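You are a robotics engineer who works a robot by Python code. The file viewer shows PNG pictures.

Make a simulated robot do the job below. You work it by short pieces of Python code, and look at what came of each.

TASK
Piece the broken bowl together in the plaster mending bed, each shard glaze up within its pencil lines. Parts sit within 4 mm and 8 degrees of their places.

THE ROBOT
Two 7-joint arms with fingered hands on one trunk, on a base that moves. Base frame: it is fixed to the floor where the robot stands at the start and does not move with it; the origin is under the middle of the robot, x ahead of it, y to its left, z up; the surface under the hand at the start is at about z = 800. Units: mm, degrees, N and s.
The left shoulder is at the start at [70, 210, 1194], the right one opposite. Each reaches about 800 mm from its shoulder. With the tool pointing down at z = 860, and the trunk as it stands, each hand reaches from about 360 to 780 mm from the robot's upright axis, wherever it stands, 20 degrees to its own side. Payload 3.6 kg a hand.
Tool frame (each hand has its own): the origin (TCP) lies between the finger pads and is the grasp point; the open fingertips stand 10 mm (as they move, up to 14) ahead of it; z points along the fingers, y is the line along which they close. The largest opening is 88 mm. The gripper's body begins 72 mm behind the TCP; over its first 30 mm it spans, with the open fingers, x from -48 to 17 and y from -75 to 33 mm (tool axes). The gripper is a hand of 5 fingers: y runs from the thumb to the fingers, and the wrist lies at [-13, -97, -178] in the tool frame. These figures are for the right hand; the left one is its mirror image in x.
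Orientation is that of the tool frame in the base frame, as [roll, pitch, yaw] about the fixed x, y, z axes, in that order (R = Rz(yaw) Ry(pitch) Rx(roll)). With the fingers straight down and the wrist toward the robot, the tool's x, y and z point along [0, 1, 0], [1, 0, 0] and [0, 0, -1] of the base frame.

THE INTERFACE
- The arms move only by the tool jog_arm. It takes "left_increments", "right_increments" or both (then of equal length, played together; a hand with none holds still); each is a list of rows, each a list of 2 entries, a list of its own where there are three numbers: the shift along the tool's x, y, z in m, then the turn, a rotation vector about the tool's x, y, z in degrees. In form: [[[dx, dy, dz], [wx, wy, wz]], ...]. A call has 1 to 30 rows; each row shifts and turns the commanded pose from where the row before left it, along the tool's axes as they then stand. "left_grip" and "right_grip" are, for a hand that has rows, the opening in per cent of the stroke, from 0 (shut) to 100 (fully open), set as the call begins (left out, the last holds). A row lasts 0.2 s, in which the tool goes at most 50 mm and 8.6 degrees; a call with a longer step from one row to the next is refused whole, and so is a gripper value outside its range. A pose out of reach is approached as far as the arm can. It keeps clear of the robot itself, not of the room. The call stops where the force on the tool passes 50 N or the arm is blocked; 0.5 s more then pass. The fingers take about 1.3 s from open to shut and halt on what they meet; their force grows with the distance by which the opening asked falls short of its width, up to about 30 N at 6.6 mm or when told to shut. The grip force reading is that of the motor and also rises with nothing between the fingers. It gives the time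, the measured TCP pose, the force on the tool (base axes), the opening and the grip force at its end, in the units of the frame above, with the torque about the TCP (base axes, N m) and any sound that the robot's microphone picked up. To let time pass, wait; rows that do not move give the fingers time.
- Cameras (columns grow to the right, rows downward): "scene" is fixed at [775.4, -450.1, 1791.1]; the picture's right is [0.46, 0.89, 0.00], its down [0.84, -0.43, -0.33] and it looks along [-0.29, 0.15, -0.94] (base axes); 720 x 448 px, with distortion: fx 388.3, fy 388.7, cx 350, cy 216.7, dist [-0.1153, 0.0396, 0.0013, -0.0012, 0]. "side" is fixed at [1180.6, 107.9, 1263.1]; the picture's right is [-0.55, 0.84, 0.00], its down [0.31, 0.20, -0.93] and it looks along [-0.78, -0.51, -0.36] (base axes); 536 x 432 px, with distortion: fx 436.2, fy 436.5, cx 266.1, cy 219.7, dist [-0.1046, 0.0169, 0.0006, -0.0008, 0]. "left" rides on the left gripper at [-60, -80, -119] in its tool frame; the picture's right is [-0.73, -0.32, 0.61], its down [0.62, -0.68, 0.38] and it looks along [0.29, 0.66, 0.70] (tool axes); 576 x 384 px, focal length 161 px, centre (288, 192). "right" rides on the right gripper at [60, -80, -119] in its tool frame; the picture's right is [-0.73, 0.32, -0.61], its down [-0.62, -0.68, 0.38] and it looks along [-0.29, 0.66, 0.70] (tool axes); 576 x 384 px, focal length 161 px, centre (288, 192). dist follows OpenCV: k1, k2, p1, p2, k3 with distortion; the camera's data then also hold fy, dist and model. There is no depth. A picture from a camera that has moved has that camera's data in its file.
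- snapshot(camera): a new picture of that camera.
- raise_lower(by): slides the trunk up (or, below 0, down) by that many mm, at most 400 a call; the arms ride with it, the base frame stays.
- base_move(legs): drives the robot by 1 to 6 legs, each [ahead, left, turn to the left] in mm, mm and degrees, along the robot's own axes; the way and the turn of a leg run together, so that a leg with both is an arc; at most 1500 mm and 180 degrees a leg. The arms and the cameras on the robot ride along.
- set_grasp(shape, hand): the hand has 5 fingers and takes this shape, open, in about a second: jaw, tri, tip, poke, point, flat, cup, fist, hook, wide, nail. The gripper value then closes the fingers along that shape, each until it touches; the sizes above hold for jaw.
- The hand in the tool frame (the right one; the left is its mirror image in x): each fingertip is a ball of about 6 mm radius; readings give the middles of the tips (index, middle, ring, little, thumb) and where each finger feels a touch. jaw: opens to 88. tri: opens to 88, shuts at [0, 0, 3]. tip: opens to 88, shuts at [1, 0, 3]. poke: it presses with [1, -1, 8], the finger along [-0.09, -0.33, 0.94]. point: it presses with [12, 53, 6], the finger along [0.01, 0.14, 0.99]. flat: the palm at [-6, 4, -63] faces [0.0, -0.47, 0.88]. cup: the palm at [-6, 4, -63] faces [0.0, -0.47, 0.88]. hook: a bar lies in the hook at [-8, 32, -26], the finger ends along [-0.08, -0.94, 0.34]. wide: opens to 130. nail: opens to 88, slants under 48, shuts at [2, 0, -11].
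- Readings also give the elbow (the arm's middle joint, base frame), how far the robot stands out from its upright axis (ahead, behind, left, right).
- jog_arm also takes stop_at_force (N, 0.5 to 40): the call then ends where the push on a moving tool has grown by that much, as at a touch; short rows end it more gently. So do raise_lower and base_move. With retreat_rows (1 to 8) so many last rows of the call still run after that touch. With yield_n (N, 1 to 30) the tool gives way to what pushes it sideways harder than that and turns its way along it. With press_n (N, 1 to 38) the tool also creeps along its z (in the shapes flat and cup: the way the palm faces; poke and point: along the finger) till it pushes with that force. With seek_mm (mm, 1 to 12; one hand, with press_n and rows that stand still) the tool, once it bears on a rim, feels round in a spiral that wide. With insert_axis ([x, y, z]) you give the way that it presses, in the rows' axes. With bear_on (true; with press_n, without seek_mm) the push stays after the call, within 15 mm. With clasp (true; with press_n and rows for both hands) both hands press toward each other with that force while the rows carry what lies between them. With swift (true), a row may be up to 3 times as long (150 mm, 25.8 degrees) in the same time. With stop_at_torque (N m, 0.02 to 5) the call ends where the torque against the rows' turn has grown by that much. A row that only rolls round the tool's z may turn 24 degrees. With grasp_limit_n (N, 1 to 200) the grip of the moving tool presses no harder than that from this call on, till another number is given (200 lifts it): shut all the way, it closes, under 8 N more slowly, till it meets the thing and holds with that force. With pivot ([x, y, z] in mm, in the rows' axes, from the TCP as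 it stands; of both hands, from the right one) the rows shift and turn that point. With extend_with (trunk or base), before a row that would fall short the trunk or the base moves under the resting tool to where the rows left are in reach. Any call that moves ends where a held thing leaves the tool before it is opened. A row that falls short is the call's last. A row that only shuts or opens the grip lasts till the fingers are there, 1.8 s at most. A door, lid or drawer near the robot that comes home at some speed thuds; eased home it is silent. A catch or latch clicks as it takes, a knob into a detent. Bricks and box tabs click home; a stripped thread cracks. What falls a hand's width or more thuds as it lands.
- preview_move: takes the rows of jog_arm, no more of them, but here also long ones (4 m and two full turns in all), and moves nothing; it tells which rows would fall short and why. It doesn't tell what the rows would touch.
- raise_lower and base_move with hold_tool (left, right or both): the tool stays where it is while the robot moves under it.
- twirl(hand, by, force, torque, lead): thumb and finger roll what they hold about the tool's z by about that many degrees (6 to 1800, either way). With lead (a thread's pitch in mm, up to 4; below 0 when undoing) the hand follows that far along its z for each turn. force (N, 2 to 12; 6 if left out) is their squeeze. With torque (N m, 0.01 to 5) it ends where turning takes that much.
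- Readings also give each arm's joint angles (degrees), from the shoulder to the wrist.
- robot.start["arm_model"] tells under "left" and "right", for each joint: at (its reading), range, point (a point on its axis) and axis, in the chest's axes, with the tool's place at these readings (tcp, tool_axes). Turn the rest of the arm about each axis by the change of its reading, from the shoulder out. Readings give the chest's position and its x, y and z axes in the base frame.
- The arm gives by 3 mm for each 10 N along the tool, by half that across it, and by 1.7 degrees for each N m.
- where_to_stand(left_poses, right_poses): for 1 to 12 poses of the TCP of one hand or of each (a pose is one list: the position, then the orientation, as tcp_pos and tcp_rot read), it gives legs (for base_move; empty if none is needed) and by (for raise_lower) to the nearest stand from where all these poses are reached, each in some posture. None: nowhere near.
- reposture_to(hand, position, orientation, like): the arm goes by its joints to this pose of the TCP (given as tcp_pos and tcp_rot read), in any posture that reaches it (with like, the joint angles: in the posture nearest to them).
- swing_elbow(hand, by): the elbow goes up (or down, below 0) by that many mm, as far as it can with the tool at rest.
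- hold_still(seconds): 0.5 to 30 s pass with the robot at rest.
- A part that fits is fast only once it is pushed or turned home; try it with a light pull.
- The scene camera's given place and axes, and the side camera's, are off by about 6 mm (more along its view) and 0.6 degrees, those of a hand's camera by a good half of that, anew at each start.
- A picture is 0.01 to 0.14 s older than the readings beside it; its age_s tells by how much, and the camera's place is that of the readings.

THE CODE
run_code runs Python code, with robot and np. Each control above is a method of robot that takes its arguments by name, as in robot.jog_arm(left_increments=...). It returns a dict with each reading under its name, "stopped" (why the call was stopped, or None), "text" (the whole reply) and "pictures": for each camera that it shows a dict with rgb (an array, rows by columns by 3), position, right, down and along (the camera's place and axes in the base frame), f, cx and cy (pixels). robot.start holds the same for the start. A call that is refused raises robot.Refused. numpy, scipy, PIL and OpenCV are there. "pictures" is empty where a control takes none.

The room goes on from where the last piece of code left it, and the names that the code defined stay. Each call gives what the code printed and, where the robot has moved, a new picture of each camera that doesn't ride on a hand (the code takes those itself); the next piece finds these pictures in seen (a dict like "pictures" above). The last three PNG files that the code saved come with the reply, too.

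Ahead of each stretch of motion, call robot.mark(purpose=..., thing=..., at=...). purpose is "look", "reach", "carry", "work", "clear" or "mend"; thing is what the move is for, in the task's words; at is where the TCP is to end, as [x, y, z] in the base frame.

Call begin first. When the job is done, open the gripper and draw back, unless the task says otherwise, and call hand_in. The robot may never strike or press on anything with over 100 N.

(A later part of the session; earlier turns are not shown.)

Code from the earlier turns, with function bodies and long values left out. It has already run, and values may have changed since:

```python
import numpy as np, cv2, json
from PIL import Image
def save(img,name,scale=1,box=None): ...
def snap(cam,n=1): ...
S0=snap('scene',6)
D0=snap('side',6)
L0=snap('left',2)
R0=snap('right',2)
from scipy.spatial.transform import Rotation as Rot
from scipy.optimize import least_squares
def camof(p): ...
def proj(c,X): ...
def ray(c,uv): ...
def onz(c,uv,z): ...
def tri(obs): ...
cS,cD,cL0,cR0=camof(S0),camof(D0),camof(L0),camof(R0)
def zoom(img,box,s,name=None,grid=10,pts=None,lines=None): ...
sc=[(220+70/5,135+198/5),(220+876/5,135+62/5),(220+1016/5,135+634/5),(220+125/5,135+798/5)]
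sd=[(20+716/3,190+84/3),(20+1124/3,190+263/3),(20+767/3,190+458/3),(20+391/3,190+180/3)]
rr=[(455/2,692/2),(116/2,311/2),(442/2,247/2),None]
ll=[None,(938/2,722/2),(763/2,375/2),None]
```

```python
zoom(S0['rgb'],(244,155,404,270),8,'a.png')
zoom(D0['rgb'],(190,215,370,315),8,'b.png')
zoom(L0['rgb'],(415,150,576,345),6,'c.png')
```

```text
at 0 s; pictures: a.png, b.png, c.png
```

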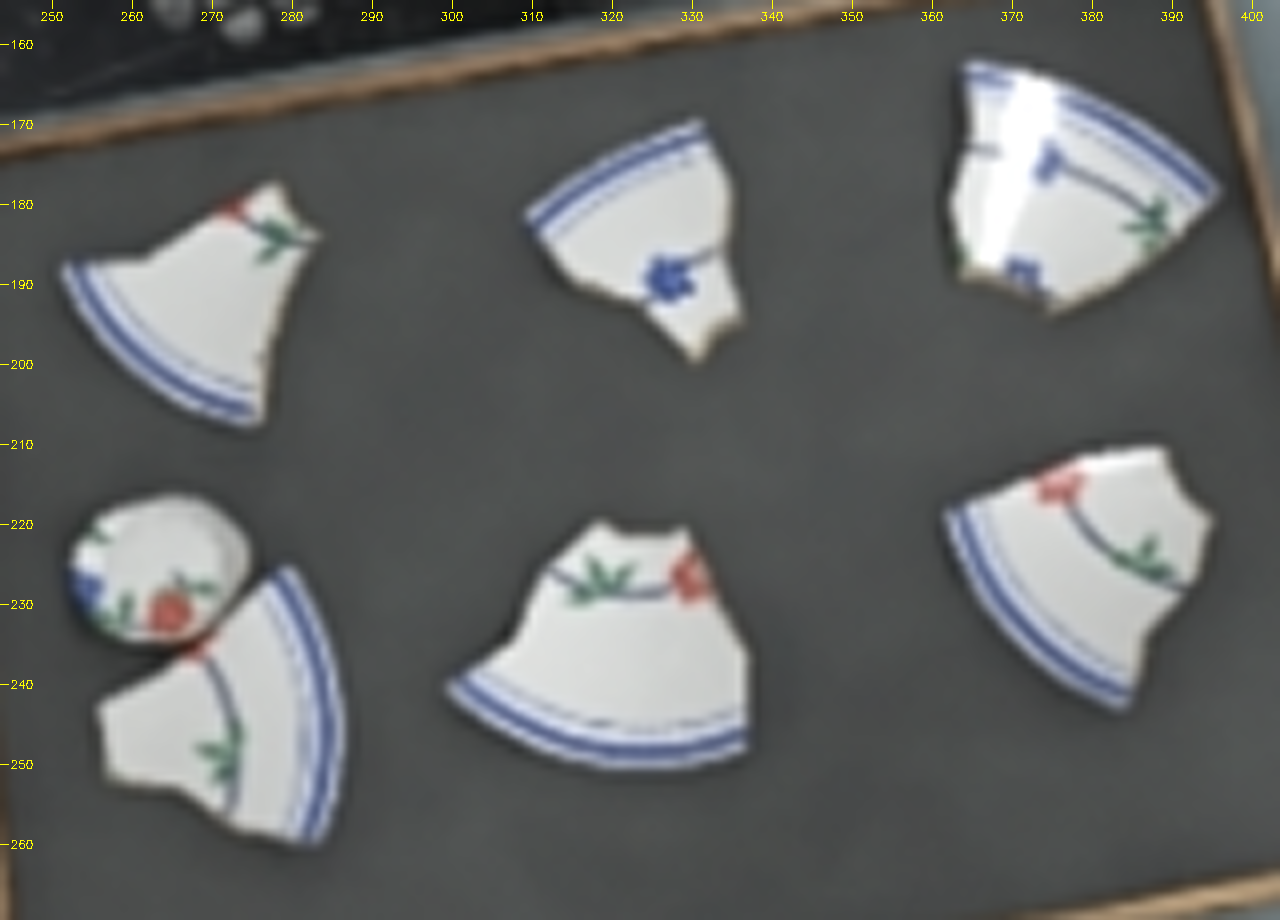

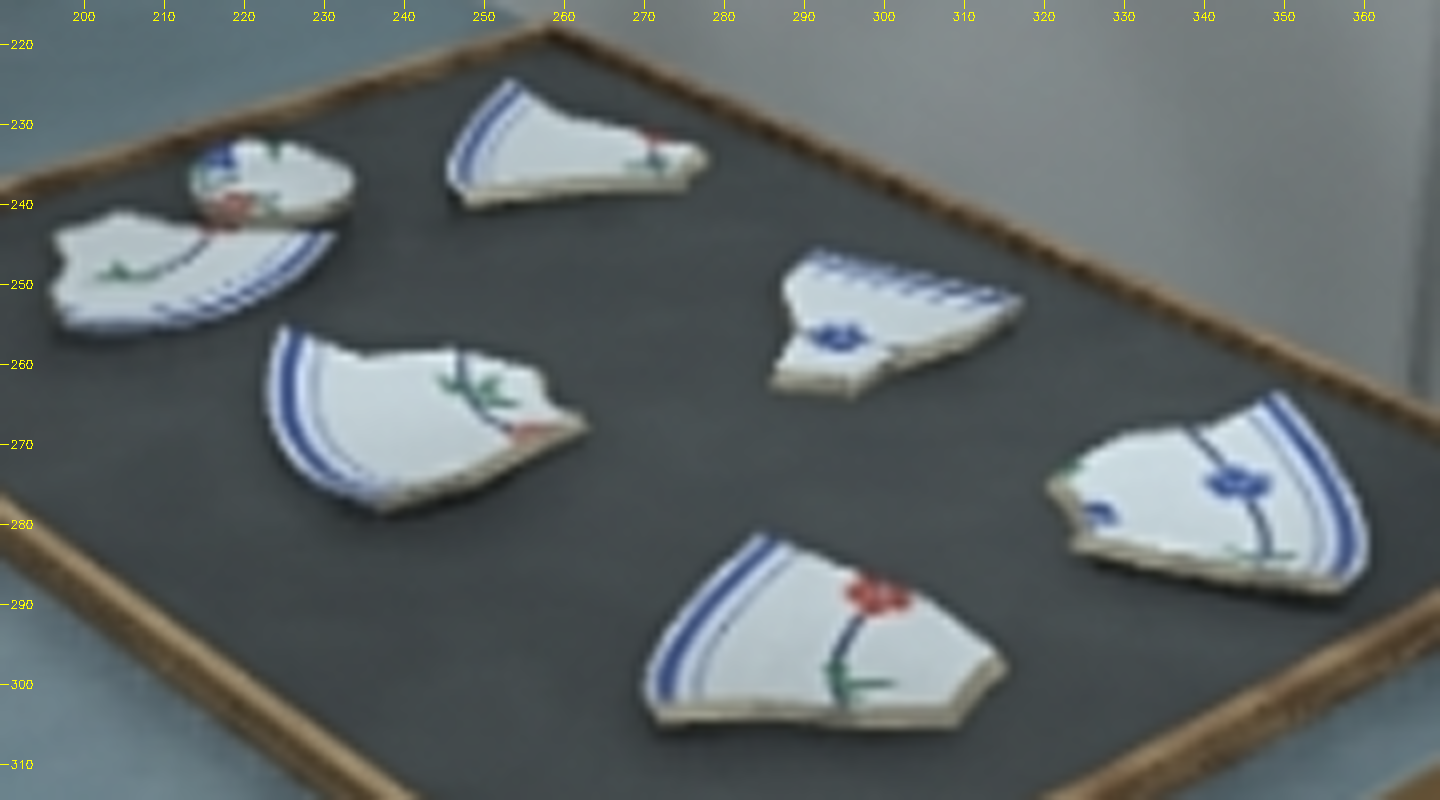

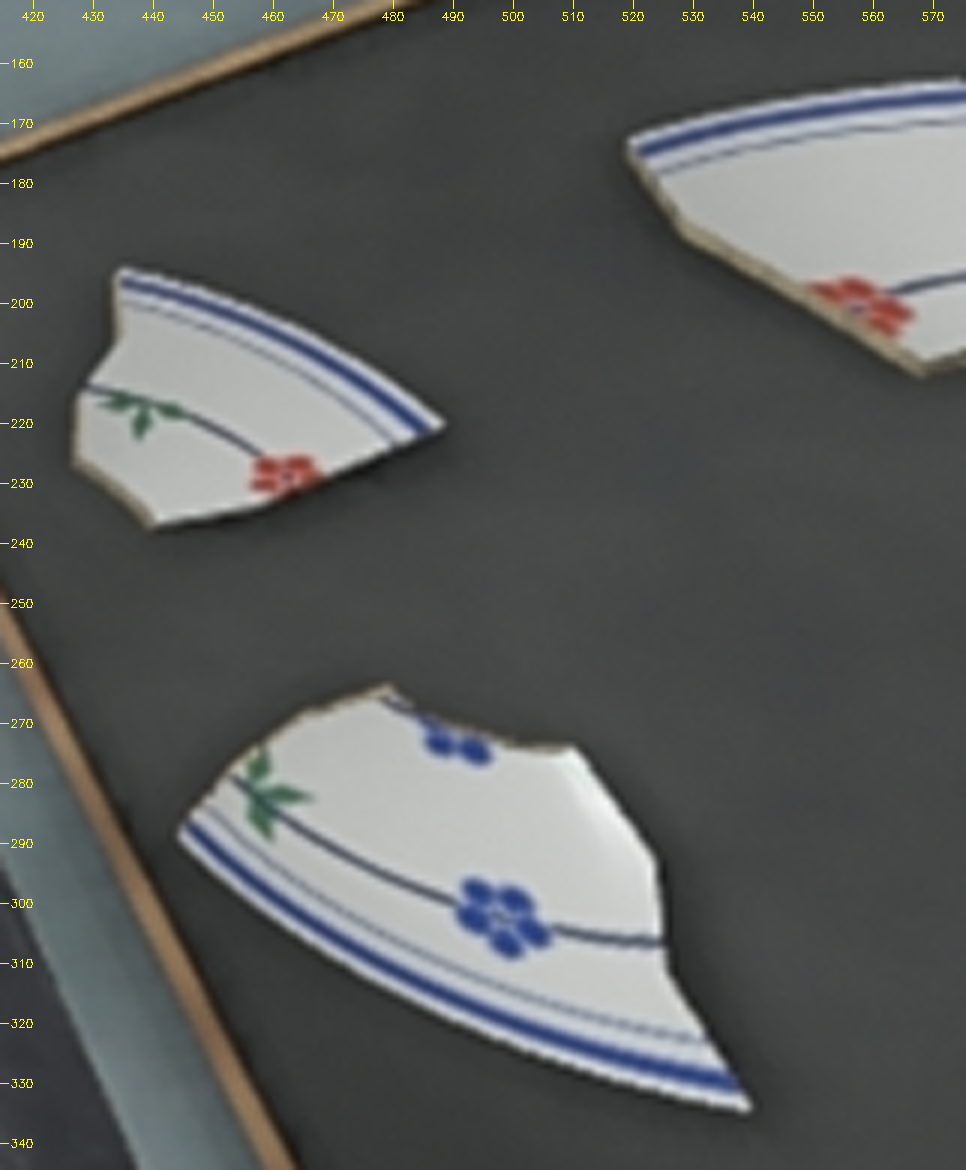

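```python
def Z(box,s): return lambda X,Y: np.array([box[0]+X/s-.5,box[1]+Y/s-.5])
zs,zd,zr,zl=Z((244,155),8),Z((190,215),8),Z((105,130),6),Z((415,150),6)
zsb,zdb,zlb=Z((325,310),8),Z((28,285),7),Z((350,55),9)
OB={}
def add(n,**k):
    OB.setdefault(n,{}).update(k)
T={'Ar1':((62,263),(511,78),(777,1039),None),'Ar2':((263,426),(466,196),(816,764),None),'Ai1':((277,182),(702,145),(585,929),None),'Ai2':((320,236),(685,177),(618,853),None),'Al':((278,237),(655,162),(638,880),None),
'Br1':((703,119),(1022,298),(311,579),None),'Br2':((526,215),(815,249),(514,681),None),'Bi1':((744,319),(855,378),(514,455),None),'Bi2':((695,361),(775,372),(574,481),None),'Bf':((668,279),(838,337),(507,528),None),
'Cr1':((1222,188),(1342,581),(173,96),(178,835)),'Cr2':((964,60),(1279,391),(97,352),(752,1110)),'Ci1':((1050,310),(1075,535),(382,224),(388,688)),'Ci2':((961,272),(1052,478),(375,300),(574,747)),'Cf':(None,(1238,483),(198,264),(502,917)),
'Dr1':((320,843),(65,325),(1018,541),None),'Dr2':((291,565),(336,234),(893,670),None),'Di1':((107,777),(54,233),(1051,692),None),'Di2':((97,708),(122,210),(1028,728),None),
'Er1':((445,687),(283,325),(910,517),None),'Er2':((749,749),(382,501),(838,327),(629,141)),'Ei1':((598,520),(538,368),(745,484),None),'Ei2':((688,527),(580,414),(717,425),(926,362)),'Ef':((690,578),None,(750,404),(859,306)),
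'Fr1':((944,511),(762,533),(620,259),(446,424)),'Fr2':((1128,712),(657,708),(696,119),(118,268)),'Fi1':((1163,447),(996,651),(482,126),(155,525)),'Fi2':((1213,519),(955,708),(522,91),(80,458)),'Ff':((1060,488),(878,595),(548,188),(287,476)),
'Gf':((170,612),(232,207),(962,718),None)}
for n,v in T.items():
    for k,z,p in zip(['S','D','R0','L0'],[zs,zd,zr,zl],v):
        if p: add(n,**{k:z(*p)})
T2={'b0':((106,186),None,(1025,438)),'b1':((712,68),(1127,515),(298,806)),'b2':((849,706),(293,905),(102,495)),'b3':((218,836),(40,432),None),
'J1':((447,346),(657,308),None),'J2':((540,381),(648,388),(402,470)),'J3':((573,461),(556,441),None),'J4':((499,548),(422,408),(430,351)),'J5':((421,511),(462,353),(514,346)),'J6':((398,407),(570,301),(566,386)),
'E1':((402,188),(813,130),None),'E2':((655,240),(836,298),(318,531)),'E4':((537,735),(178,382),(352,215)),'E5':((305,660),(247,203),(601,128)),'E6':((236,351),(585,82),(783,236))}
for n,v in T2.items():
    for k,z,p in zip(['S','D','L0'],[zsb,zdb,zlb],v):
        if p: add(n,**{k:z(*p)})
for i in range(4):
    add('t%d'%i,S=np.array(sc[i])-.5,D=np.array(sd[i])-.5)
    if rr[i]: add('t%d'%i,R0=np.array(rr[i])-.5)
    if ll[i]: add('t%d'%i,L0=np.array(ll[i])-.5)
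def adj(c,d):
    c=dict(c); c['pos']=c['pos']+d[:3]@c['R']; c['R']=Rot.from_rotvec(np.radians(d[3:6])).as_matrix()@c['R']; return c
C0={'S':cS,'D':cD,'R0':cR0,'L0':cL0}
sig={'S':[4,4,7,.4,.4,.4],'D':[4,4,7,.4,.4,.4],'R0':[2.5,2.5,3,.25,.25,.25],'L0':[2.5,2.5,3,.25,.25,.25]}
names=list(OB); ck=list(C0)
X0=np.array([tri([(C0[k],v) for k,v in OB[n].items()])[0] for n in names])
def res(x):
    cs={k:adj(C0[k],x[6*i:6*i+6]) for i,k in enumerate(ck)}
    X=x[24:].reshape(-1,3); r=[]
    for k in ck:
        idx=[i for i,n in enumerate(names) if k in OB[n]]
        r.append(((proj(cs[k],X[idx])-np.array([OB[names[i]][k] for i in idx]))/0.4).ravel())
    r.append(x[:24]/np.concatenate([sig[k] for k in ck]))
    zt=[X[names.index('t%d'%i),2] for i in range(4)]; zb=[X[names.index('b%d'%i),2] for i in range(4)]
    r.append((zt-np.mean(zt))/0.7); r.append((zb-np.mean(zb))/0.7)
    return np.concatenate(r)
so=least_squares(res,np.r_[np.zeros(24),X0.ravel()],loss='soft_l1')
print(so.x[:24].reshape(4,6), np.sqrt(np.mean(so.fun**2)))
C1={k:adj(C0[k],so.x[6*i:6*i+6]) for i,k in enumerate(ck)}
PT=dict(zip(names,so.x[24:].reshape(-1,3)))
for n in names: print(n,PT[n],{k:np.round(proj(C1[k],PT[n])-v,1).tolist() for k,v in OB[n].items()})
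```

```text
[[-0.72  2.49  0.88  0.51  0.62 -0.05]
 [ 3.35 -0.55 -1.07  0.18 -0.18 -0.02]
 [ 2.26 -0.49 -1.35  0.06 -0.11 -0.13]
 [ 0.89  1.24  1.77  0.05  0.06 -0.03]] 0.6671730976983334
Ar1 [ 280.41 -512.31  818.83] {'S': [-0.1, 0.2], 'D': [0.3, -0.0], 'R0': [0.0, -0.0]}
Ar2 [ 364.73 -474.42  815.99] {'S': [-0.3, -0.1], 'D': [-0.6, -0.0], 'R0': [-1.0, -0.3]}
Ai1 [ 283.69 -434.02  813.29] {'S': [-0.2, -0.1], 'D': [0.4, 0.1], 'R0': [0.2, -0.0]}
Ai2 [ 307.3  -428.73  811.86] {'S': [-0.3, -0.5], 'D': [-0.5, 0.1], 'R0': [-0.2, -0.3]}
Al [ 302.86 -441.08  812.63] {'S': [0.2, -0.1], 'D': [0.1, 0.1], 'R0': [0.2, 0.1]}
Br1 [ 332.19 -293.7   814.82] {'S': [-0.3, 0.3], 'D': [0.1, -0.1], 'R0': [-0.1, -0.1]}
Br2 [ 336.21 -363.32  814.81] {'S': [-0.3, 0.1], 'D': [-0.3, -0.1], 'R0': [-0.6, -0.2]}
Bi1 [ 402.88 -311.87  813.19] {'S': [0.1, -0.7], 'D': [-0.3, 0.1], 'R0': [0.0, -0.0]}
Bi2 [ 408.48 -334.17  811.14] {'S': [-0.2, -0.4], 'D': [-0.1, 0.2], 'R0': [0.1, -0.2]}
Bf [ 379.38 -328.83  812.1 ] {'S': [0.2, 0.0], 'D': [0.4, -0.0], 'R0': [0.4, 0.2]}
Cr1 [ 439.08 -147.38  817.98] {'S': [-0.1, 0.3], 'D': [1.2, -0.3], 'R0': [-0.1, 0.5], 'L0': [-0.1, -0.4]}
Cr2 [ 355.97 -202.22  818.82] {'S': [0.3, 0.2], 'D': [0.1, 0.3], 'R0': [-0.2, -0.3], 'L0': [0.4, -0.2]}
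Ci1 [ 448.93 -219.08  813.08] {'S': [0.1, -0.2], 'D': [0.2, 0.1], 'R0': [0.3, 0.0], 'L0': [0.1, -0.0]}
Ci2 [ 422.34 -239.08  812.14] {'S': [0.1, -0.2], 'D': [0.1, -0.1], 'R0': [0.2, 0.3], 'L0': [-0.1, -0.0]}
Cf [ 397.83 -195.2   812.25] {'D': [0.3, -0.1], 'R0': [0.1, 0.1], 'L0': [-0.0, -0.0]}
Dr1 [ 505.32 -514.72  817.85] {'S': [0.1, 0.1], 'D': [0.1, -0.0], 'R0': [0.1, 0.2]}
Dr2 [ 414.52 -485.87  818.68] {'S': [-0.4, -0.2], 'D': [-0.1, 0.1], 'R0': [-0.1, -0.3]}
Di1 [ 451.45 -567.69  812.69] {'S': [0.2, -0.2], 'D': [-0.1, 0.1], 'R0': [0.3, 0.1]}
Di2 [ 428.72 -561.5   813.8 ] {'S': [0.2, -0.3], 'D': [-0.7, -0.0], 'R0': [-0.1, 0.1]}
Er1 [ 477.45 -457.2   821.86] {'S': [0.0, -0.1], 'D': [-0.1, -0.0], 'R0': [-0.1, -0.0]}
Er2 [ 538.91 -378.77  817.94] {'S': [-0.2, -0.4], 'D': [-1.0, -0.4], 'R0': [-0.1, 0.5], 'L0': [-0.4, 0.1]}
Ei1 [ 447.1  -388.35  814.35] {'S': [-0.0, 0.2], 'D': [0.3, -0.0], 'R0': [0.2, 0.1]}
Ei2 [ 462.5  -363.95  813.9 ] {'S': [-0.4, 0.2], 'D': [0.3, -0.2], 'R0': [0.4, 0.1], 'L0': [-0.1, 0.2]}
Ef [ 479.07 -368.95  814.33] {'S': [0.4, -0.1], 'R0': [0.0, 0.3], 'L0': [0.0, -0.1]}
Fr1 [ 497.9  -285.59  816.76] {'S': [0.0, 0.2], 'D': [-0.2, 0.0], 'R0': [-0.4, -0.4], 'L0': [0.2, 0.0]}
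Fr2 [ 585.03 -264.11  818.1 ] {'S': [0.1, -0.3], 'D': [-0.9, -0.1], 'R0': [-0.0, 0.1], 'L0': [-0.1, 0.3]}
Fi1 [ 511.15 -209.78  813.34] {'S': [0.1, 0.4], 'D': [0.4, 0.1], 'R0': [-0.2, -0.2], 'L0': [0.5, -0.3]}
Fi2 [ 539.04 -207.54  812.8 ] {'S': [-0.3, -0.1], 'D': [-0.2, 0.0], 'R0': [0.1, -0.2], 'L0': [-0.2, 0.4]}
Ff [ 505.8  -246.42  814.65] {'S': [-0.0, -0.6], 'D': [0.1, 0.1], 'R0': [0.3, 0.1], 'L0': [-0.0, -0.1]}
Gf [ 413.04 -527.09  817.81] {'S': [0.3, 0.4], 'D': [0.1, -0.2], 'R0': [0.0, 0.3]}
b0 [ 729.21 -471.72  811.3 ] {'S': [0.2, -0.0], 'L0': [0.1, -0.1]}
b1 [ 783.5  -291.34  811.59] {'S': [-0.2, 0.1], 'D': [0.0, 0.1], 'L0': [-0.1, 0.1]}
b2 [ 963.45 -345.98  811.65] {'S': [-0.0, -0.1], 'D': [-0.0, 0.1], 'L0': [0.2, 0.0]}
b3 [ 909.56 -526.24  811.11] {'S': [0.1, 0.1], 'D': [-0.0, -0.2]}
J1 [ 817.37 -404.17  842.72] {'S': [-0.0, 0.3], 'D': [0.2, -0.0]}
J2 [ 838.73 -382.75  842.33] {'S': [0.8, -0.1], 'D': [-0.1, -0.0], 'L0': [0.8, 0.1]}
J3 [ 861.81 -386.31  840.7 ] {'S': [0.0, -0.2], 'D': [-0.1, 0.0]}
J4 [ 873.07 -417.86  843.07] {'S': [-0.3, 0.2], 'D': [0.0, -0.1], 'L0': [-0.3, 0.3]}
J5 [ 853.08 -431.43  839.88] {'S': [0.0, -0.5], 'D': [-0.2, 0.1], 'L0': [0.0, -0.1]}
J6 [ 825.73 -425.01  840.91] {'S': [-0.2, 0.3], 'D': [0.4, 0.1], 'L0': [-0.1, -0.3]}
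E1 [ 771.85 -396.34  870.24] {'S': [-0.0, 0.3], 'D': [0.2, -0.0]}
E2 [ 817.75 -339.14  871.84] {'S': [-0.0, 0.1], 'D': [0.1, -0.0], 'L0': [-0.0, 0.0]}
E4 [ 918.62 -432.37  871.31] {'S': [0.0, 0.2], 'D': [0.1, 0.0], 'L0': [0.0, -0.1]}
E5 [ 870.99 -478.94  872.05] {'S': [0.2, -0.3], 'D': [-0.0, 0.2], 'L0': [0.1, -0.8]}
E6 [ 789.54 -458.93  871.08] {'S': [-0.0, 0.1], 'D': [-0.0, -0.1], 'L0': [-0.0, 0.2]}
t0 [ 216.16 -541.18  811.61] {'S': [0.3, 0.2], 'D': [-0.1, -0.1], 'R0': [0.0, 0.1]}
t1 [ 350.38 -101.7   811.7 ] {'S': [-0.2, 0.3], 'D': [-0.4, 0.1], 'R0': [-0.0, -0.1], 'L0': [-0.1, 0.3]}
t2 [ 673.18 -199.8   811.44] {'S': [0.1, 0.9], 'D': [-0.3, -0.3], 'R0': [-1.3, -0.4], 'L0': [0.1, 0.6]}
t3 [ 538.06 -640.16  811.79] {'S': [-0.1, -0.1], 'D': [-0.0, 0.2]}
at 0 s; pictures: none, as the robot has not moved
```

```python
from scipy.ndimage import map_coordinates, gaussian_filter
IM={'S':S0['f32'],'D':D0['f32'],'R0':R0['f32'],'L0':L0['f32']}
def samp(img,uv,order=3):
    if img.ndim==2: return map_coordinates(img,[uv[...,1],uv[...,0]],order=order,mode='nearest')
    return np.stack([map_coordinates(img[...,k],[uv[...,1],uv[...,0]],order=order,mode='nearest') for k in range(3)],-1)
def circ(cx,cy,r,z,th): return np.stack([cx+r*np.cos(th),cy+r*np.sin(th),z+0*th],-1)
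th=np.radians(np.arange(0,361,3.))
bc=np.mean([PT['b%d'%i] for i in range(4)],0); print(bc)
def edgefit(c,g,X,N,w=3,sign=1):
    # X 3d pts, N 3d outward; return image edge points
    p=proj(c,X); t=np.gradient(p,axis=0); n=np.stack([t[:,1],-t[:,0]],-1); n/=np.linalg.norm(n,axis=1,keepdims=True)
    o=proj(c,X+N)-p; n*=np.sign((o*n).sum(1))[:,None]
    s=np.arange(-w,w+.01,.1)
    v=samp(g,p[:,None]+s[None,:,None]*n[:,None]); d=-sign*np.gradient(v,axis=1)
    k=d.argmax(1); return p+s[k][:,None]*n,n,d.max(1)*10
b=np.array([bc[0],bc[1],81,873.])
for it in range(4):
    E=[]
    for k in ['S','D','L0']:
        g=IM[k].mean(2); X=circ(*b,th); N=circ(0,0,1,0,th)
        e,n,st=edgefit(C1[k],g,X,N,3 if it<2 else 1.5); E.append((k,e,n,st>6))
    f=lambda b: np.concatenate([((proj(C1[k],circ(*b,th))-e)*n).sum(1)[m] for k,e,n,m in E])
    s_=least_squares(f,b,loss='soft_l1',f_scale=.3); b=s_.x; print(b,np.std(s_.fun))
BED=b.copy()
def bedz(r,r0=77,z0=None,al=32): return (z0 or BED[3])-(r0-np.minimum(r,r0))*np.tan(np.radians(al))
for n in ['J1','J2','J3','J4','J5','J6','E1','E2','E4','E5','E6']:
    d=PT[n]-[b[0],b[1],0]; print(n,round(np.hypot(*d[:2]),1),round(d[2],1),round(np.degrees(np.arctan2(d[1],d[0])),1))
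L=[(proj(C1['D'],circ(*b,th)),(255,0,0)),(proj(C1['D'],circ(b[0],b[1],b[2]-3,b[3],th)),(0,0,255)),(proj(C1['D'],circ(b[0],b[1],20,837,th)),(0,0,255))]
zoom(D0['rgb'],(28,285,198,425),7,'a.png',lines=L)
L=[(proj(C1['S'],circ(*b,th)),(255,0,0)),(proj(C1['S'],circ(b[0],b[1],b[2]-3,b[3],th)),(0,0,255)),(proj(C1['S'],circ(b[0],b[1],20,837,th)),(0,0,255))]
zoom(S0['rgb'],(335,320,435,415),10,'b.png',lines=L)
```

```text
[ 846.43 -408.82  811.41]
[ 846.41 -408.43   80.04  870.48] 0.34989142702188575
[ 846.41 -408.43   80.07  870.48] 0.35830318932753824
[ 846.4  -408.44   80.06  870.46] 0.316159125077252
[ 846.41 -408.44   80.06  870.46] 0.315899908250931
J1 29.4 842.7 171.6
J2 26.8 842.3 106.6
J3 27.0 840.7 55.2
J4 28.3 843.1 -19.5
J5 23.9 839.9 -73.8
J6 26.5 840.9 -141.3
E1 75.5 870.2 170.8
E2 75.0 871.8 112.5
E4 76.1 871.3 -18.3
E5 74.7 872.0 -70.8
E6 76.0 871.1 -138.4
at 0 s; pictures: a.png, b.png
```

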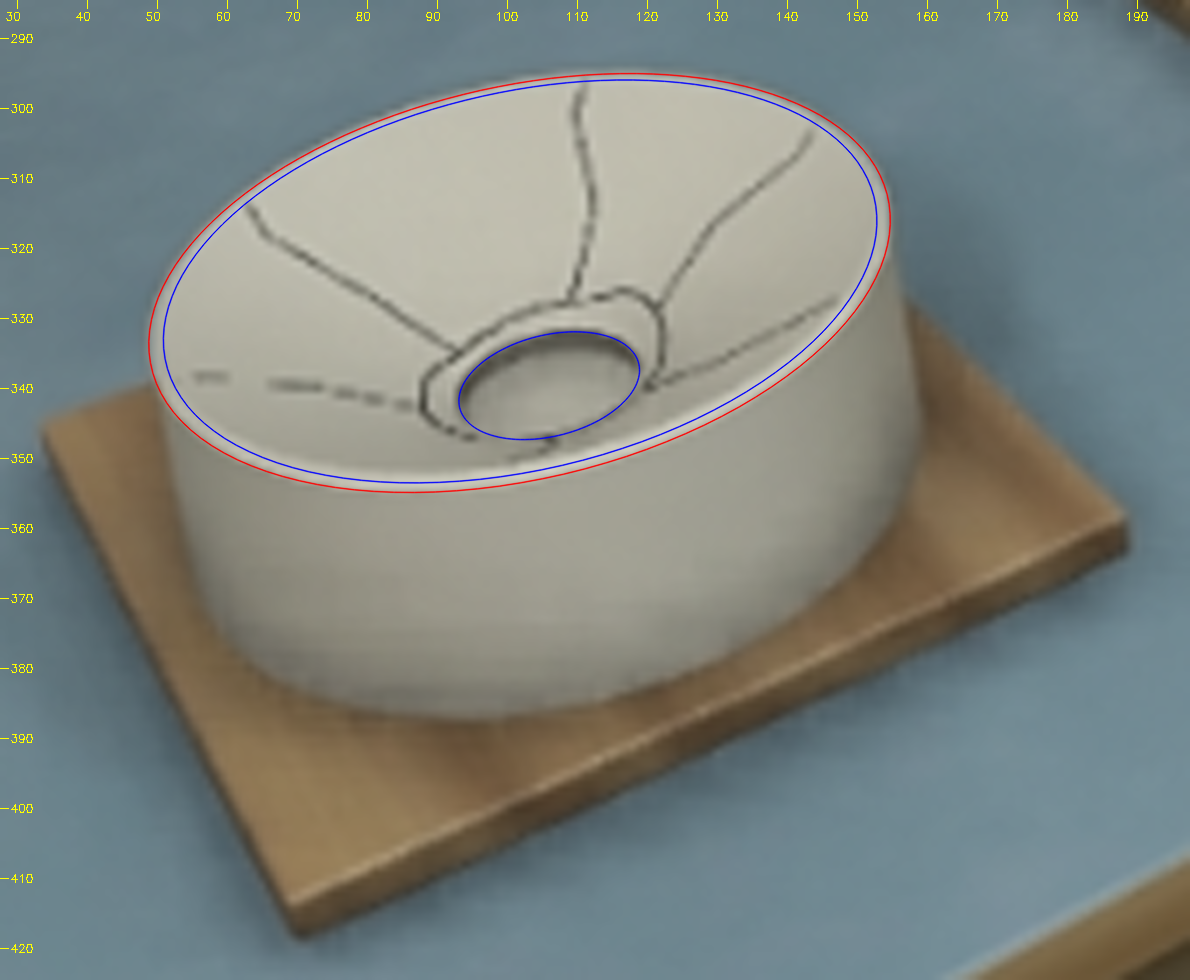

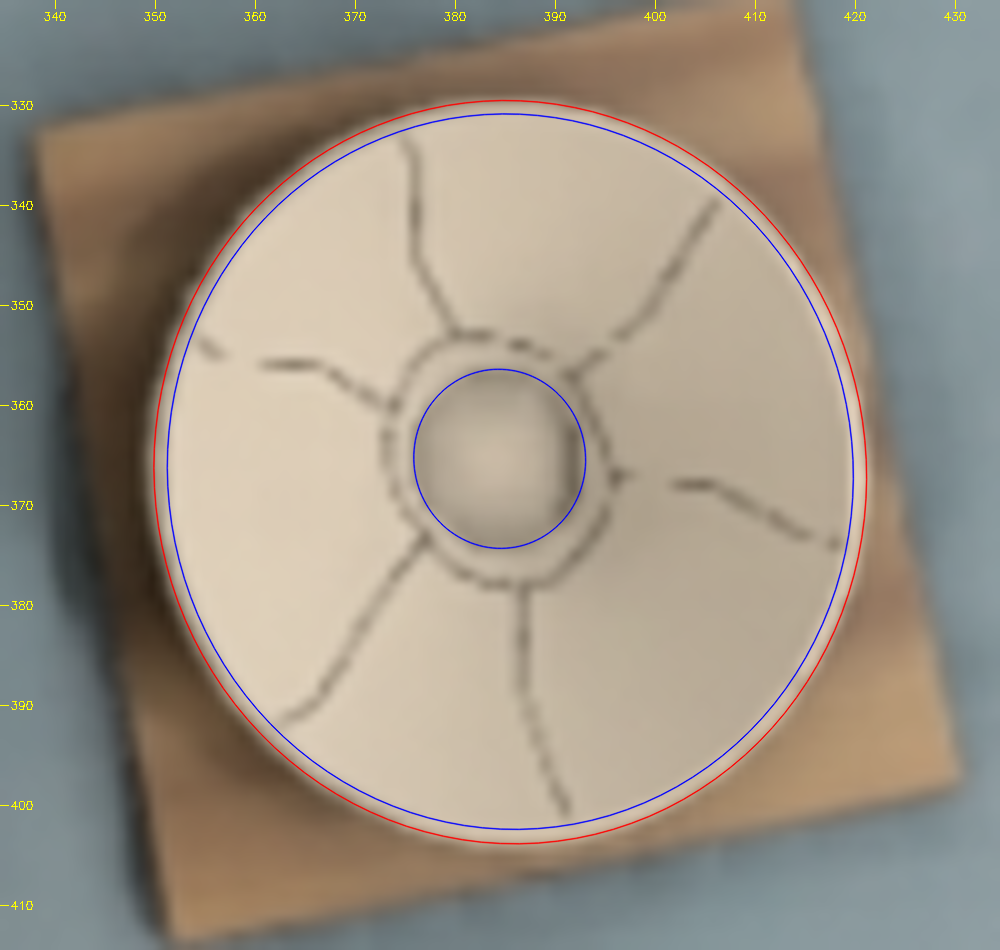

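```python
SH='ABCDEF'
def unit(v): v=np.asarray(v,float); return v/np.linalg.norm(v)
def cone(r,th,al): 
    r,th=np.broadcast_arrays(np.asarray(r,float),np.asarray(th,float))
    return np.stack([r*np.cos(th),r*np.sin(th),r*np.tan(np.radians(al))],-1)
def initpose(s,al=32,R=91):
    r1,r2,i1,i2=[PT[s+k] for k in ['r1','r2','i1','i2']]
    m=(r1+r2)/2; ch=unit(r2-r1); out=np.cross(ch,[0,0,1.]); 
    if out@(m-(i1+i2)/2)<0: out=-out
    out=unit(out); t=np.cross([0,0,1.],out)
    Rm=np.stack([out,t,[0,0,1.]],1)@Rot.from_euler('y',al,degrees=True).as_matrix()
    h=np.arcsin(np.linalg.norm(r2-r1)/2/R)
    mb=(cone(R,h,al)+cone(R,-h,al))/2
    return Rm,m-Rm@mb
def getpose(x,s0): return s0[0]@Rot.from_rotvec(x[:3]).as_matrix(), s0[1]+x[3:6]
P0={s:initpose(s) for s in SH}
def blue(img): return img[...,2]-img[...,0]*.5-img[...,1]*.5
def resp(x,band=None):
    al,R,Rb=x[:3]; r=[]
    for j,s in enumerate(SH):
        Rm,t=getpose(x[3+6*j:9+6*j],P0[s])
        q={n:Rm.T@(PT[n]-t) for n in PT if n[0]==s and n[1] in 'rifl'}
        for n,p in q.items():
            rr_=np.hypot(p[0],p[1]); r.append((p[2]-rr_*np.tan(np.radians(al)))*np.cos(np.radians(al))/.7)
            if n[1]=='r': r.append((rr_-R)/1.)
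        r.append((q[s+'r1'][1]+q[s+'r2'][1])/.1)
        if band:
            for k,thb,e,n in band[s]:
                r+=list(((proj(C1[k],cone(Rb,thb,al)@Rm.T+t)-e)*n).sum(1)/.4)
    if not band: r.append(Rb-86)
    return np.array(r)
x=np.r_[32,91,86,np.zeros(36)]
s_=least_squares(resp,x); x=s_.x; print(x[:3],np.std(s_.fun))
for it in range(3):
    band={}
    for j,s in enumerate(SH):
        Rm,t=getpose(x[3+6*j:9+6*j],P0[s]); band[s]=[]
        h=np.arcsin(np.linalg.norm(PT[s+'r1']-PT[s+'r2'])/2/x[1])-.06
        thb=np.linspace(-h,h,15)
        for k in C1:
            if k=='L0' and s not in 'CF': continue
            if k=='D' and s in 'BD': continue
            p=proj(C1[k],cone(x[2],thb,x[0])@Rm.T+t); tt=np.gradient(p,axis=0); n=np.stack([tt[:,1],-tt[:,0]],-1); n/=np.linalg.norm(n,axis=1,keepdims=True)
            ss=np.arange(-3,3.01,.1); v=samp(blue(IM[k]),p[:,None]+ss[None,:,None]*n[:,None])
            w=np.clip(v-v.max(1,keepdims=True)*.6,0,None); e=p+((w*ss).sum(1)/(w.sum(1)+1e-9))[:,None]*n; m=v.max(1)>25
            band[s].append((k,thb[m],e[m],n[m]))
    s_=least_squares(resp,x,args=(band,),loss='soft_l1'); x=s_.x; print(x[:3],np.std(s_.fun))
AL,RR,RB=x[:3]
POSE={s:getpose(x[3+6*j:9+6*j],P0[s]) for j,s in enumerate(SH)}
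for s in SH:
    Rm,t=POSE[s]; g=cone(np.linspace(27,RR,5),0,AL)@Rm.T+t
    print(s,'axis',Rm[:,2],'gen z',g[:,2],'out yaw',np.degrees(np.arctan2(Rm[1,0],Rm[0,0])).round(1))
    for k in ['r1','r2','i1','i2']:
        p=Rm.T@(PT[s+k]-t); print('    ',k,np.hypot(*p[:2]).round(1),np.degrees(np.arctan2(p[1],p[0])).round(1),end='')
    print()
```

```text
[25.93 99.72 86.  ] 0.3690882297897338
[ 28.55 105.51  98.71] 1.4748572385928502
[31.29 93.36 88.96] 0.38915702682638875
[32.56 89.94 85.61] 0.4965685979550988
A axis [ 0.24 -0.49  0.84] gen z [811.35 811.12 810.89 810.66 810.43] out yaw -67.1
     r1 89.6 -31.1     r2 89.5 31.1     i1 23.5 -29.1     i2 27.9 26.2
B axis [-0.54 -0.03  0.84] gen z [811.3  811.23 811.16 811.09 811.03] out yaw -176.6
     r1 90.3 -22.7     r2 90.4 22.7     i1 28.6 -26.0     i2 25.3 23.4
C axis [-0.29  0.45  0.85] gen z [809.72 809.84 809.96 810.07 810.19] out yaw 123.8
     r1 89.6 -33.8     r2 89.6 33.7     i1 28.7 -39.8     i2 25.7 35.3
D axis [0.17 0.52 0.84] gen z [811.73 811.49 811.25 811.01 810.77] out yaw 72.7
     r1 90.3 -31.9     r2 90.3 31.8     i1 26.9 -27.3     i2 25.2 26.4
E axis [ 0.43 -0.32  0.85] gen z [811.69 811.79 811.88 811.98 812.08] out yaw -39.5
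     r1 89.8 -33.7     r2 89.7 33.7     i1 26.4 -34.2     i2 23.5 36.2
F axis [ 0.11 -0.52  0.84] gen z [810.97 811.04 811.11 811.19 811.26] out yaw -76.1
     r1 90.4 -29.8     r2 89.8 30.0     i1 25.4 -35.1     i2 28.1 27.7
at 0 s; pictures: none, as the robot has not moved
```

```python
def render_shard(s,c,img,pose=None,sc_=4,rot=0,ext=(-5,100,-60,60)):
    Rm,t=pose or POSE[s]
    xs=np.arange(ext[0],ext[1],1/sc_); ys=np.arange(ext[3],ext[2],-1/sc_)
    X,Y=np.meshgrid(xs,ys); r=np.hypot(X,Y); th=np.arctan2(Y,X)-np.radians(rot)
    W=cone(r,th,AL)@Rm.T+t
    return np.clip(samp(img,proj(c,W)),0,255).astype(np.uint8),r,th
rows=[]
for k in ['S','R0']:
    rows.append(np.hstack([render_shard(s,C1[k],IM[k],sc_=3,ext=(12,97,-60,60))[0] for s in SH]))
save(np.vstack(rows),'a.png')
BAL=31.5
def bedpt(X,Y): 
    r=np.hypot(X,Y); return np.stack([X+BED[0],Y+BED[1],837+(np.clip(r,20,76)-20)*np.tan(np.radians(BAL))],-1)
xs=np.arange(-85,85,.25); X,Y=np.meshgrid(xs,xs[::-1])
bs=[np.clip(samp(IM[k],proj(C1[k],bedpt(X,Y))),0,255).astype(np.uint8) for k in ['S','D']]
save(np.hstack(bs),'b.png')
```

```text
at 0 s; pictures: a.png, b.png
```

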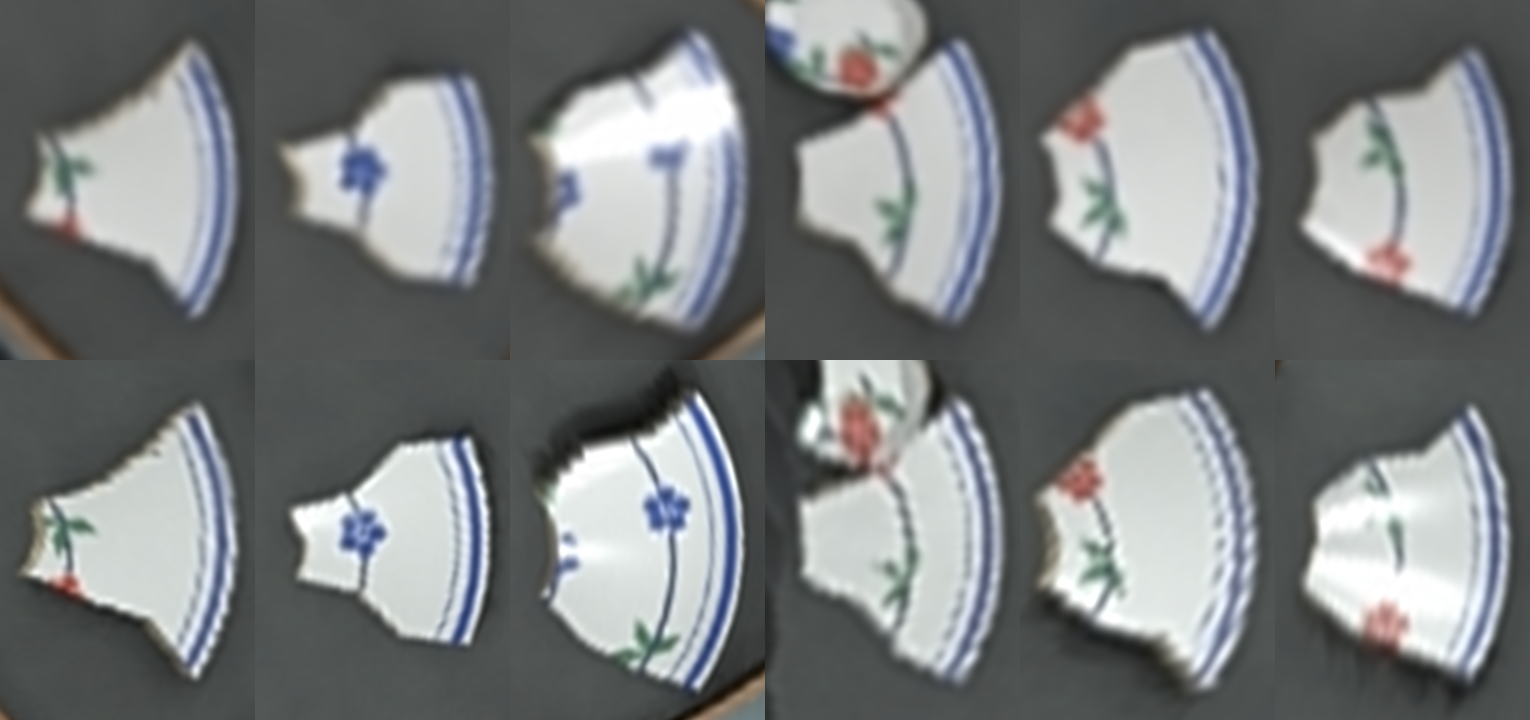

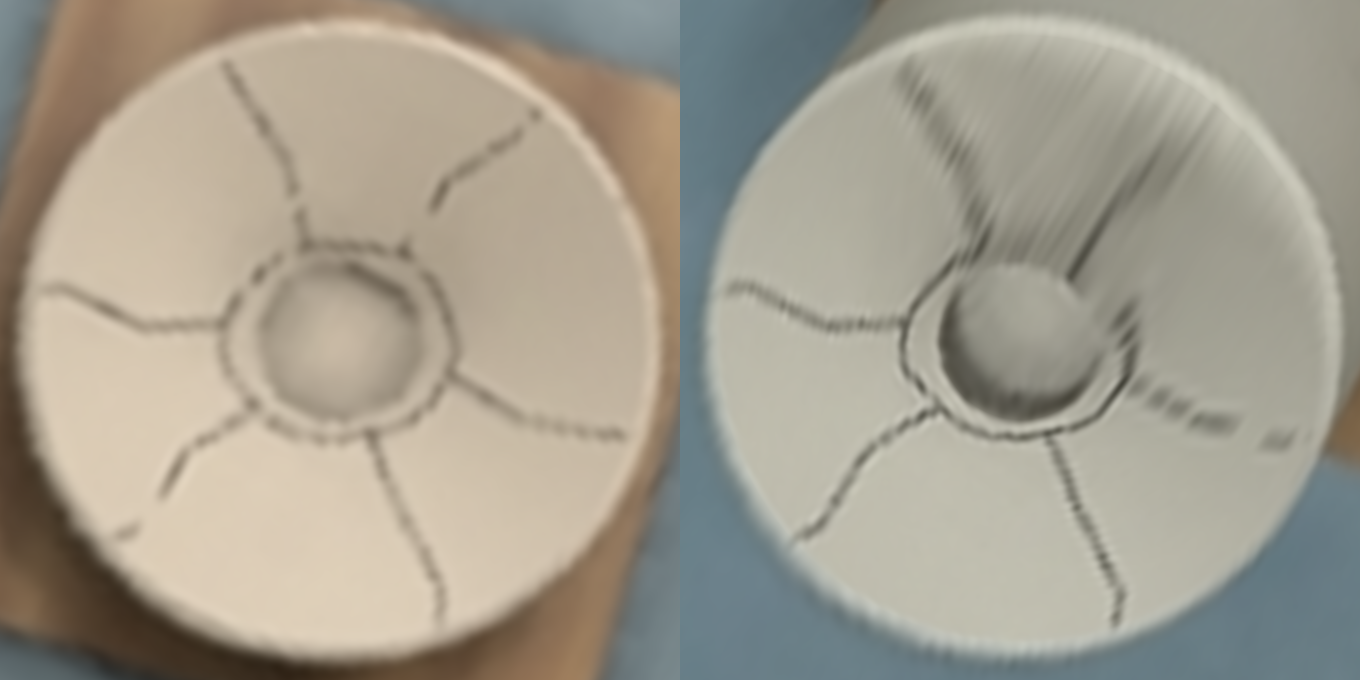

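```python
TGT=dict(A=315.,B=196.,C=20.,D=81.,E=251.5,F=143.)
# outlines of shards in own polar coordinates from the right camera + scene
def shard_mask(s):
    out=[]
    for k in ['S','R0']:
        im,r,th=render_shard(s,C1[k],IM[k],sc_=4,ext=(10,97,-60,60))
        out.append(im.max(2).astype(float))
    return np.minimum(*out),r,th
xs=np.arange(-95,95,.2); X,Y=np.meshgrid(xs,xs[::-1]); Rg=np.hypot(X,Y); Tg=np.arctan2(Y,X)
asm=np.zeros(X.shape+(3,),np.uint8)
for s in SH:
    Rm,t=POSE[s]; th_=(Tg-np.radians(TGT[s])+np.pi)%(2*np.pi)-np.pi
    m=(abs(th_)<.85)&(Rg<92)&(Rg>20)
    W=cone(Rg[m],th_[m],AL)@Rm.T+t
    a=samp(IM['S'],proj(C1['S'],W),1); b_=samp(IM['R0'],proj(C1['R0'],W),1)
    v=np.minimum(a,b_); ok=np.minimum(a.max(1),b_.max(1))>125
    cur=asm[m]; cur[ok]=np.clip(v[ok],0,255); asm[m]=cur
TH=6.
# lines as seen on the inner surface (shift along the normal)
rb=Rg+TH*np.sin(np.radians(32))*0
bedimg=np.clip(samp(IM['S'],proj(C1['S'],bedpt(rb*np.cos(Tg),rb*np.sin(Tg))),1),0,255).astype(np.uint8)
g=bedimg.mean(2); ln=(cv2.medianBlur(g.astype(np.uint8),31)-g>14)&(Rg<77)
o=asm.copy(); o[ln]=(o[ln]*.3+np.array([255,0,255])*.7).astype(np.uint8)
save(np.hstack([asm,o]),'a.png')
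a=zoom(S0['rgb'],(248,212,280,240),20); b_=zoom(D0['rgb'],(207,224,239,252),20); c_=zoom(R0['rgb'],(248,238,280,266),20)
save(np.hstack([a,b_,c_]),'b.png')
```

```text
at 0 s; pictures: a.png, b.png
```

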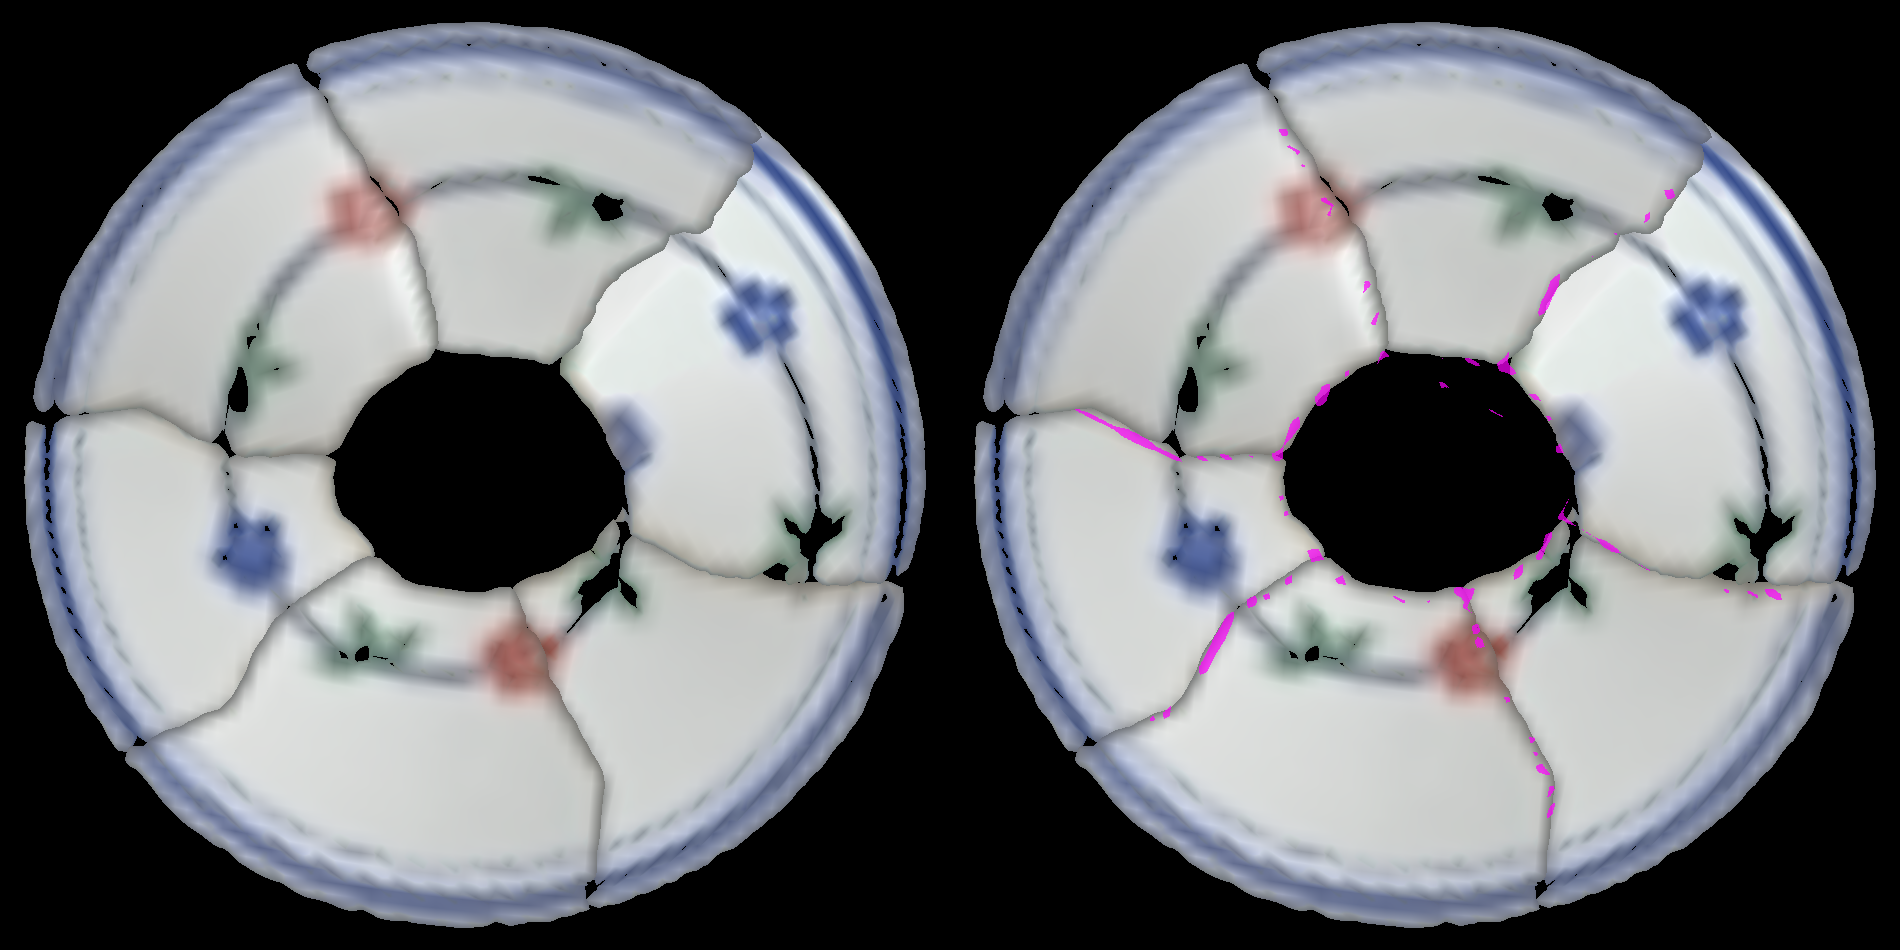

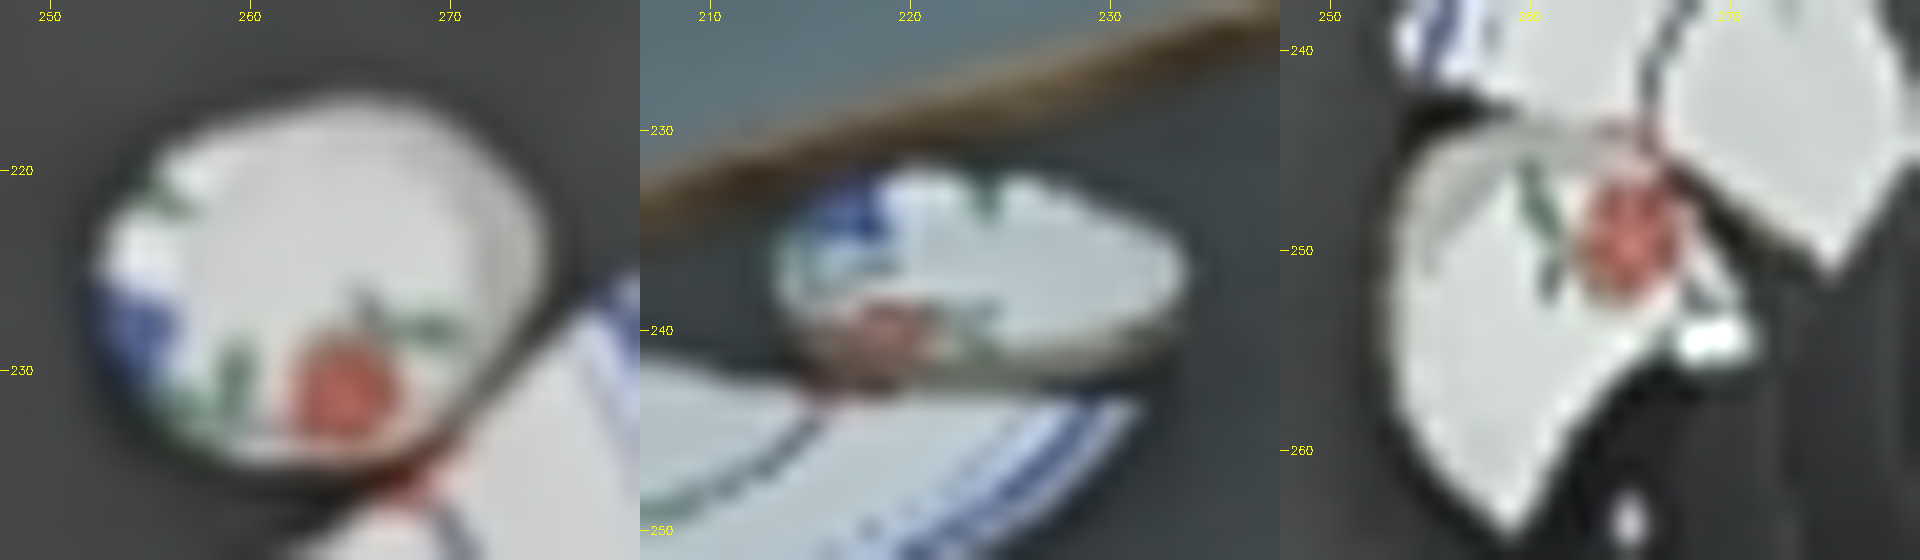

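```python
# foot outline r(theta) from the central opening of the assembly
hole=(asm.max(2)==0).astype(np.uint8)
hole=cv2.morphologyEx(hole,cv2.MORPH_OPEN,np.ones((25,25),np.uint8))
n_,lab=cv2.connectedComponents(hole); hm=(lab==lab[475,475]).astype(np.float32)
ta=np.radians(np.arange(0,360,5.)); rs=np.arange(15,36,.1)
fr=np.array([rs[np.argmax(samp(hm,np.stack([(rs*np.cos(a)+95)/.2,(95-rs*np.sin(a))/.2],-1),1)<.5)] for a in ta])
A_=np.stack([np.ones_like(ta)]+[f(k*ta) for k in range(1,6) for f in (np.cos,np.sin)],1); FC=np.linalg.lstsq(A_,fr,rcond=None)[0]; print(FC)
def footr(a): return np.stack([np.ones_like(a)]+[f(k*a) for k in range(1,6) for f in (np.cos,np.sin)],-1)@FC
print(footr(np.radians(np.arange(0,360,15.))))
print('blue',tri([(C1['S'],(253.3,227.7)),(C1['D'],(216.7,233.3))]),'green',tri([(C1['S'],(255.2,221.2)),(C1['D'],(223.8,232.8))]),PT['Gf'])
def footpts(p,a,dr=0):
    r=footr(a)+dr; return np.stack([p[0]+r*np.cos(a+p[3]),p[1]+r*np.sin(a+p[3]),p[2]+(r-26)*np.tan(np.radians(AL))],-1)
c0=onz(C1['S'],np.array([263.6,226.]),821); bl=onz(C1['S'],np.array([252.6,227.9]),822)
p=np.r_[c0,np.arctan2(*(bl-c0)[1::-1])-np.radians(16)]; print(p)
for it in range(4):
    E=[]
    for k in ['S','D','R0']:
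        X_=footpts(p,ta); e,n,st=edgefit(C1[k],IM[k].max(2),X_,footpts(p,ta,1)*[1,1,0]-X_*[1,1,0],1.5)
        m=st>30
        if k=='D': m&=e[:,1]<237.5
        if k=='R0': m&=(e[:,0]<262)
        E.append((k,e,n,m))
    f=lambda p: np.concatenate([((proj(C1[k],footpts(p,ta,p[4]))-e)*n).sum(1)[m] for k,e,n,m in E])
    s_=least_squares(f,np.r_[p[:4],0],loss='soft_l1',f_scale=.3); p=s_.x; print(p,np.degrees(p[3]),np.std(s_.fun))
FOOT=p.copy(); ta2=np.r_[ta,0]
a=zoom(S0['rgb'],(248,212,280,240),20,lines=[(proj(C1['S'],footpts(p,ta2)),(255,0,0))]); b_=zoom(D0['rgb'],(207,224,239,252),20,lines=[(proj(C1['D'],footpts(p,ta2)),(255,0,0))]); c_=zoom(R0['rgb'],(248,238,280,266),20,lines=[(proj(C1['R0'],footpts(p,ta2)),(255,0,0))])
save(np.hstack([a,b_,c_]),'b.png')
xs=np.arange(-50,50,.15); X,Y=np.meshgrid(xs,xs[::-1]); r=np.hypot(X,Y); a=np.arctan2(Y,X)
W=np.stack([p[0]+r*np.cos(a+p[3]),p[1]+r*np.sin(a+p[3]),p[2]+(np.maximum(r,18)-26)*np.tan(np.radians(AL))],-1)
ft=np.clip(samp(IM['S'],proj(C1['S'],W)),0,255).astype(np.uint8)
a2=cv2.resize(asm[225:725,225:725],ft.shape[:2]); m=r<footr(a); a2[m]=ft[m]
save(np.hstack([ft,a2]),'a.png')
```

```text
[25.85  0.4   0.62  2.26  0.03  0.26 -0.31  0.43 -0.44 -0.14 -0.33]
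[29.06 27.81 26.71 26.1  25.6  25.02 24.62 24.66 25.05 25.64 26.48 27.46 28.01 27.5  26.12 24.81 24.22 23.99 23.42 22.77 23.15 25.13 27.75 29.3 ]
blue (array([ 391.28, -550.53,  823.1 ]), [array([-0.,  0.]), array([ 0., -0.])]) green (array([ 376.49, -539.21,  821.83]), [array([-0.,  0.]), array([ 0., -0.])]) [ 413.04 -527.09  817.81]
[ 398.75 -524.49  821.     -2.14]
[ 397.23 -522.94  821.09   -2.04    0.87] -117.13117896822577 0.42900039537413315
[ 397.26 -522.81  821.23   -2.04    0.73] -116.91272265159674 0.4356877938707097
[ 397.25 -522.8   821.24   -2.04    0.72] -117.02142161409279 0.43141770692718234
[ 397.25 -522.79  821.23   -2.04    0.71] -116.96749810282472 0.4311771994164419
at 0 s; pictures: b.png, a.png
```

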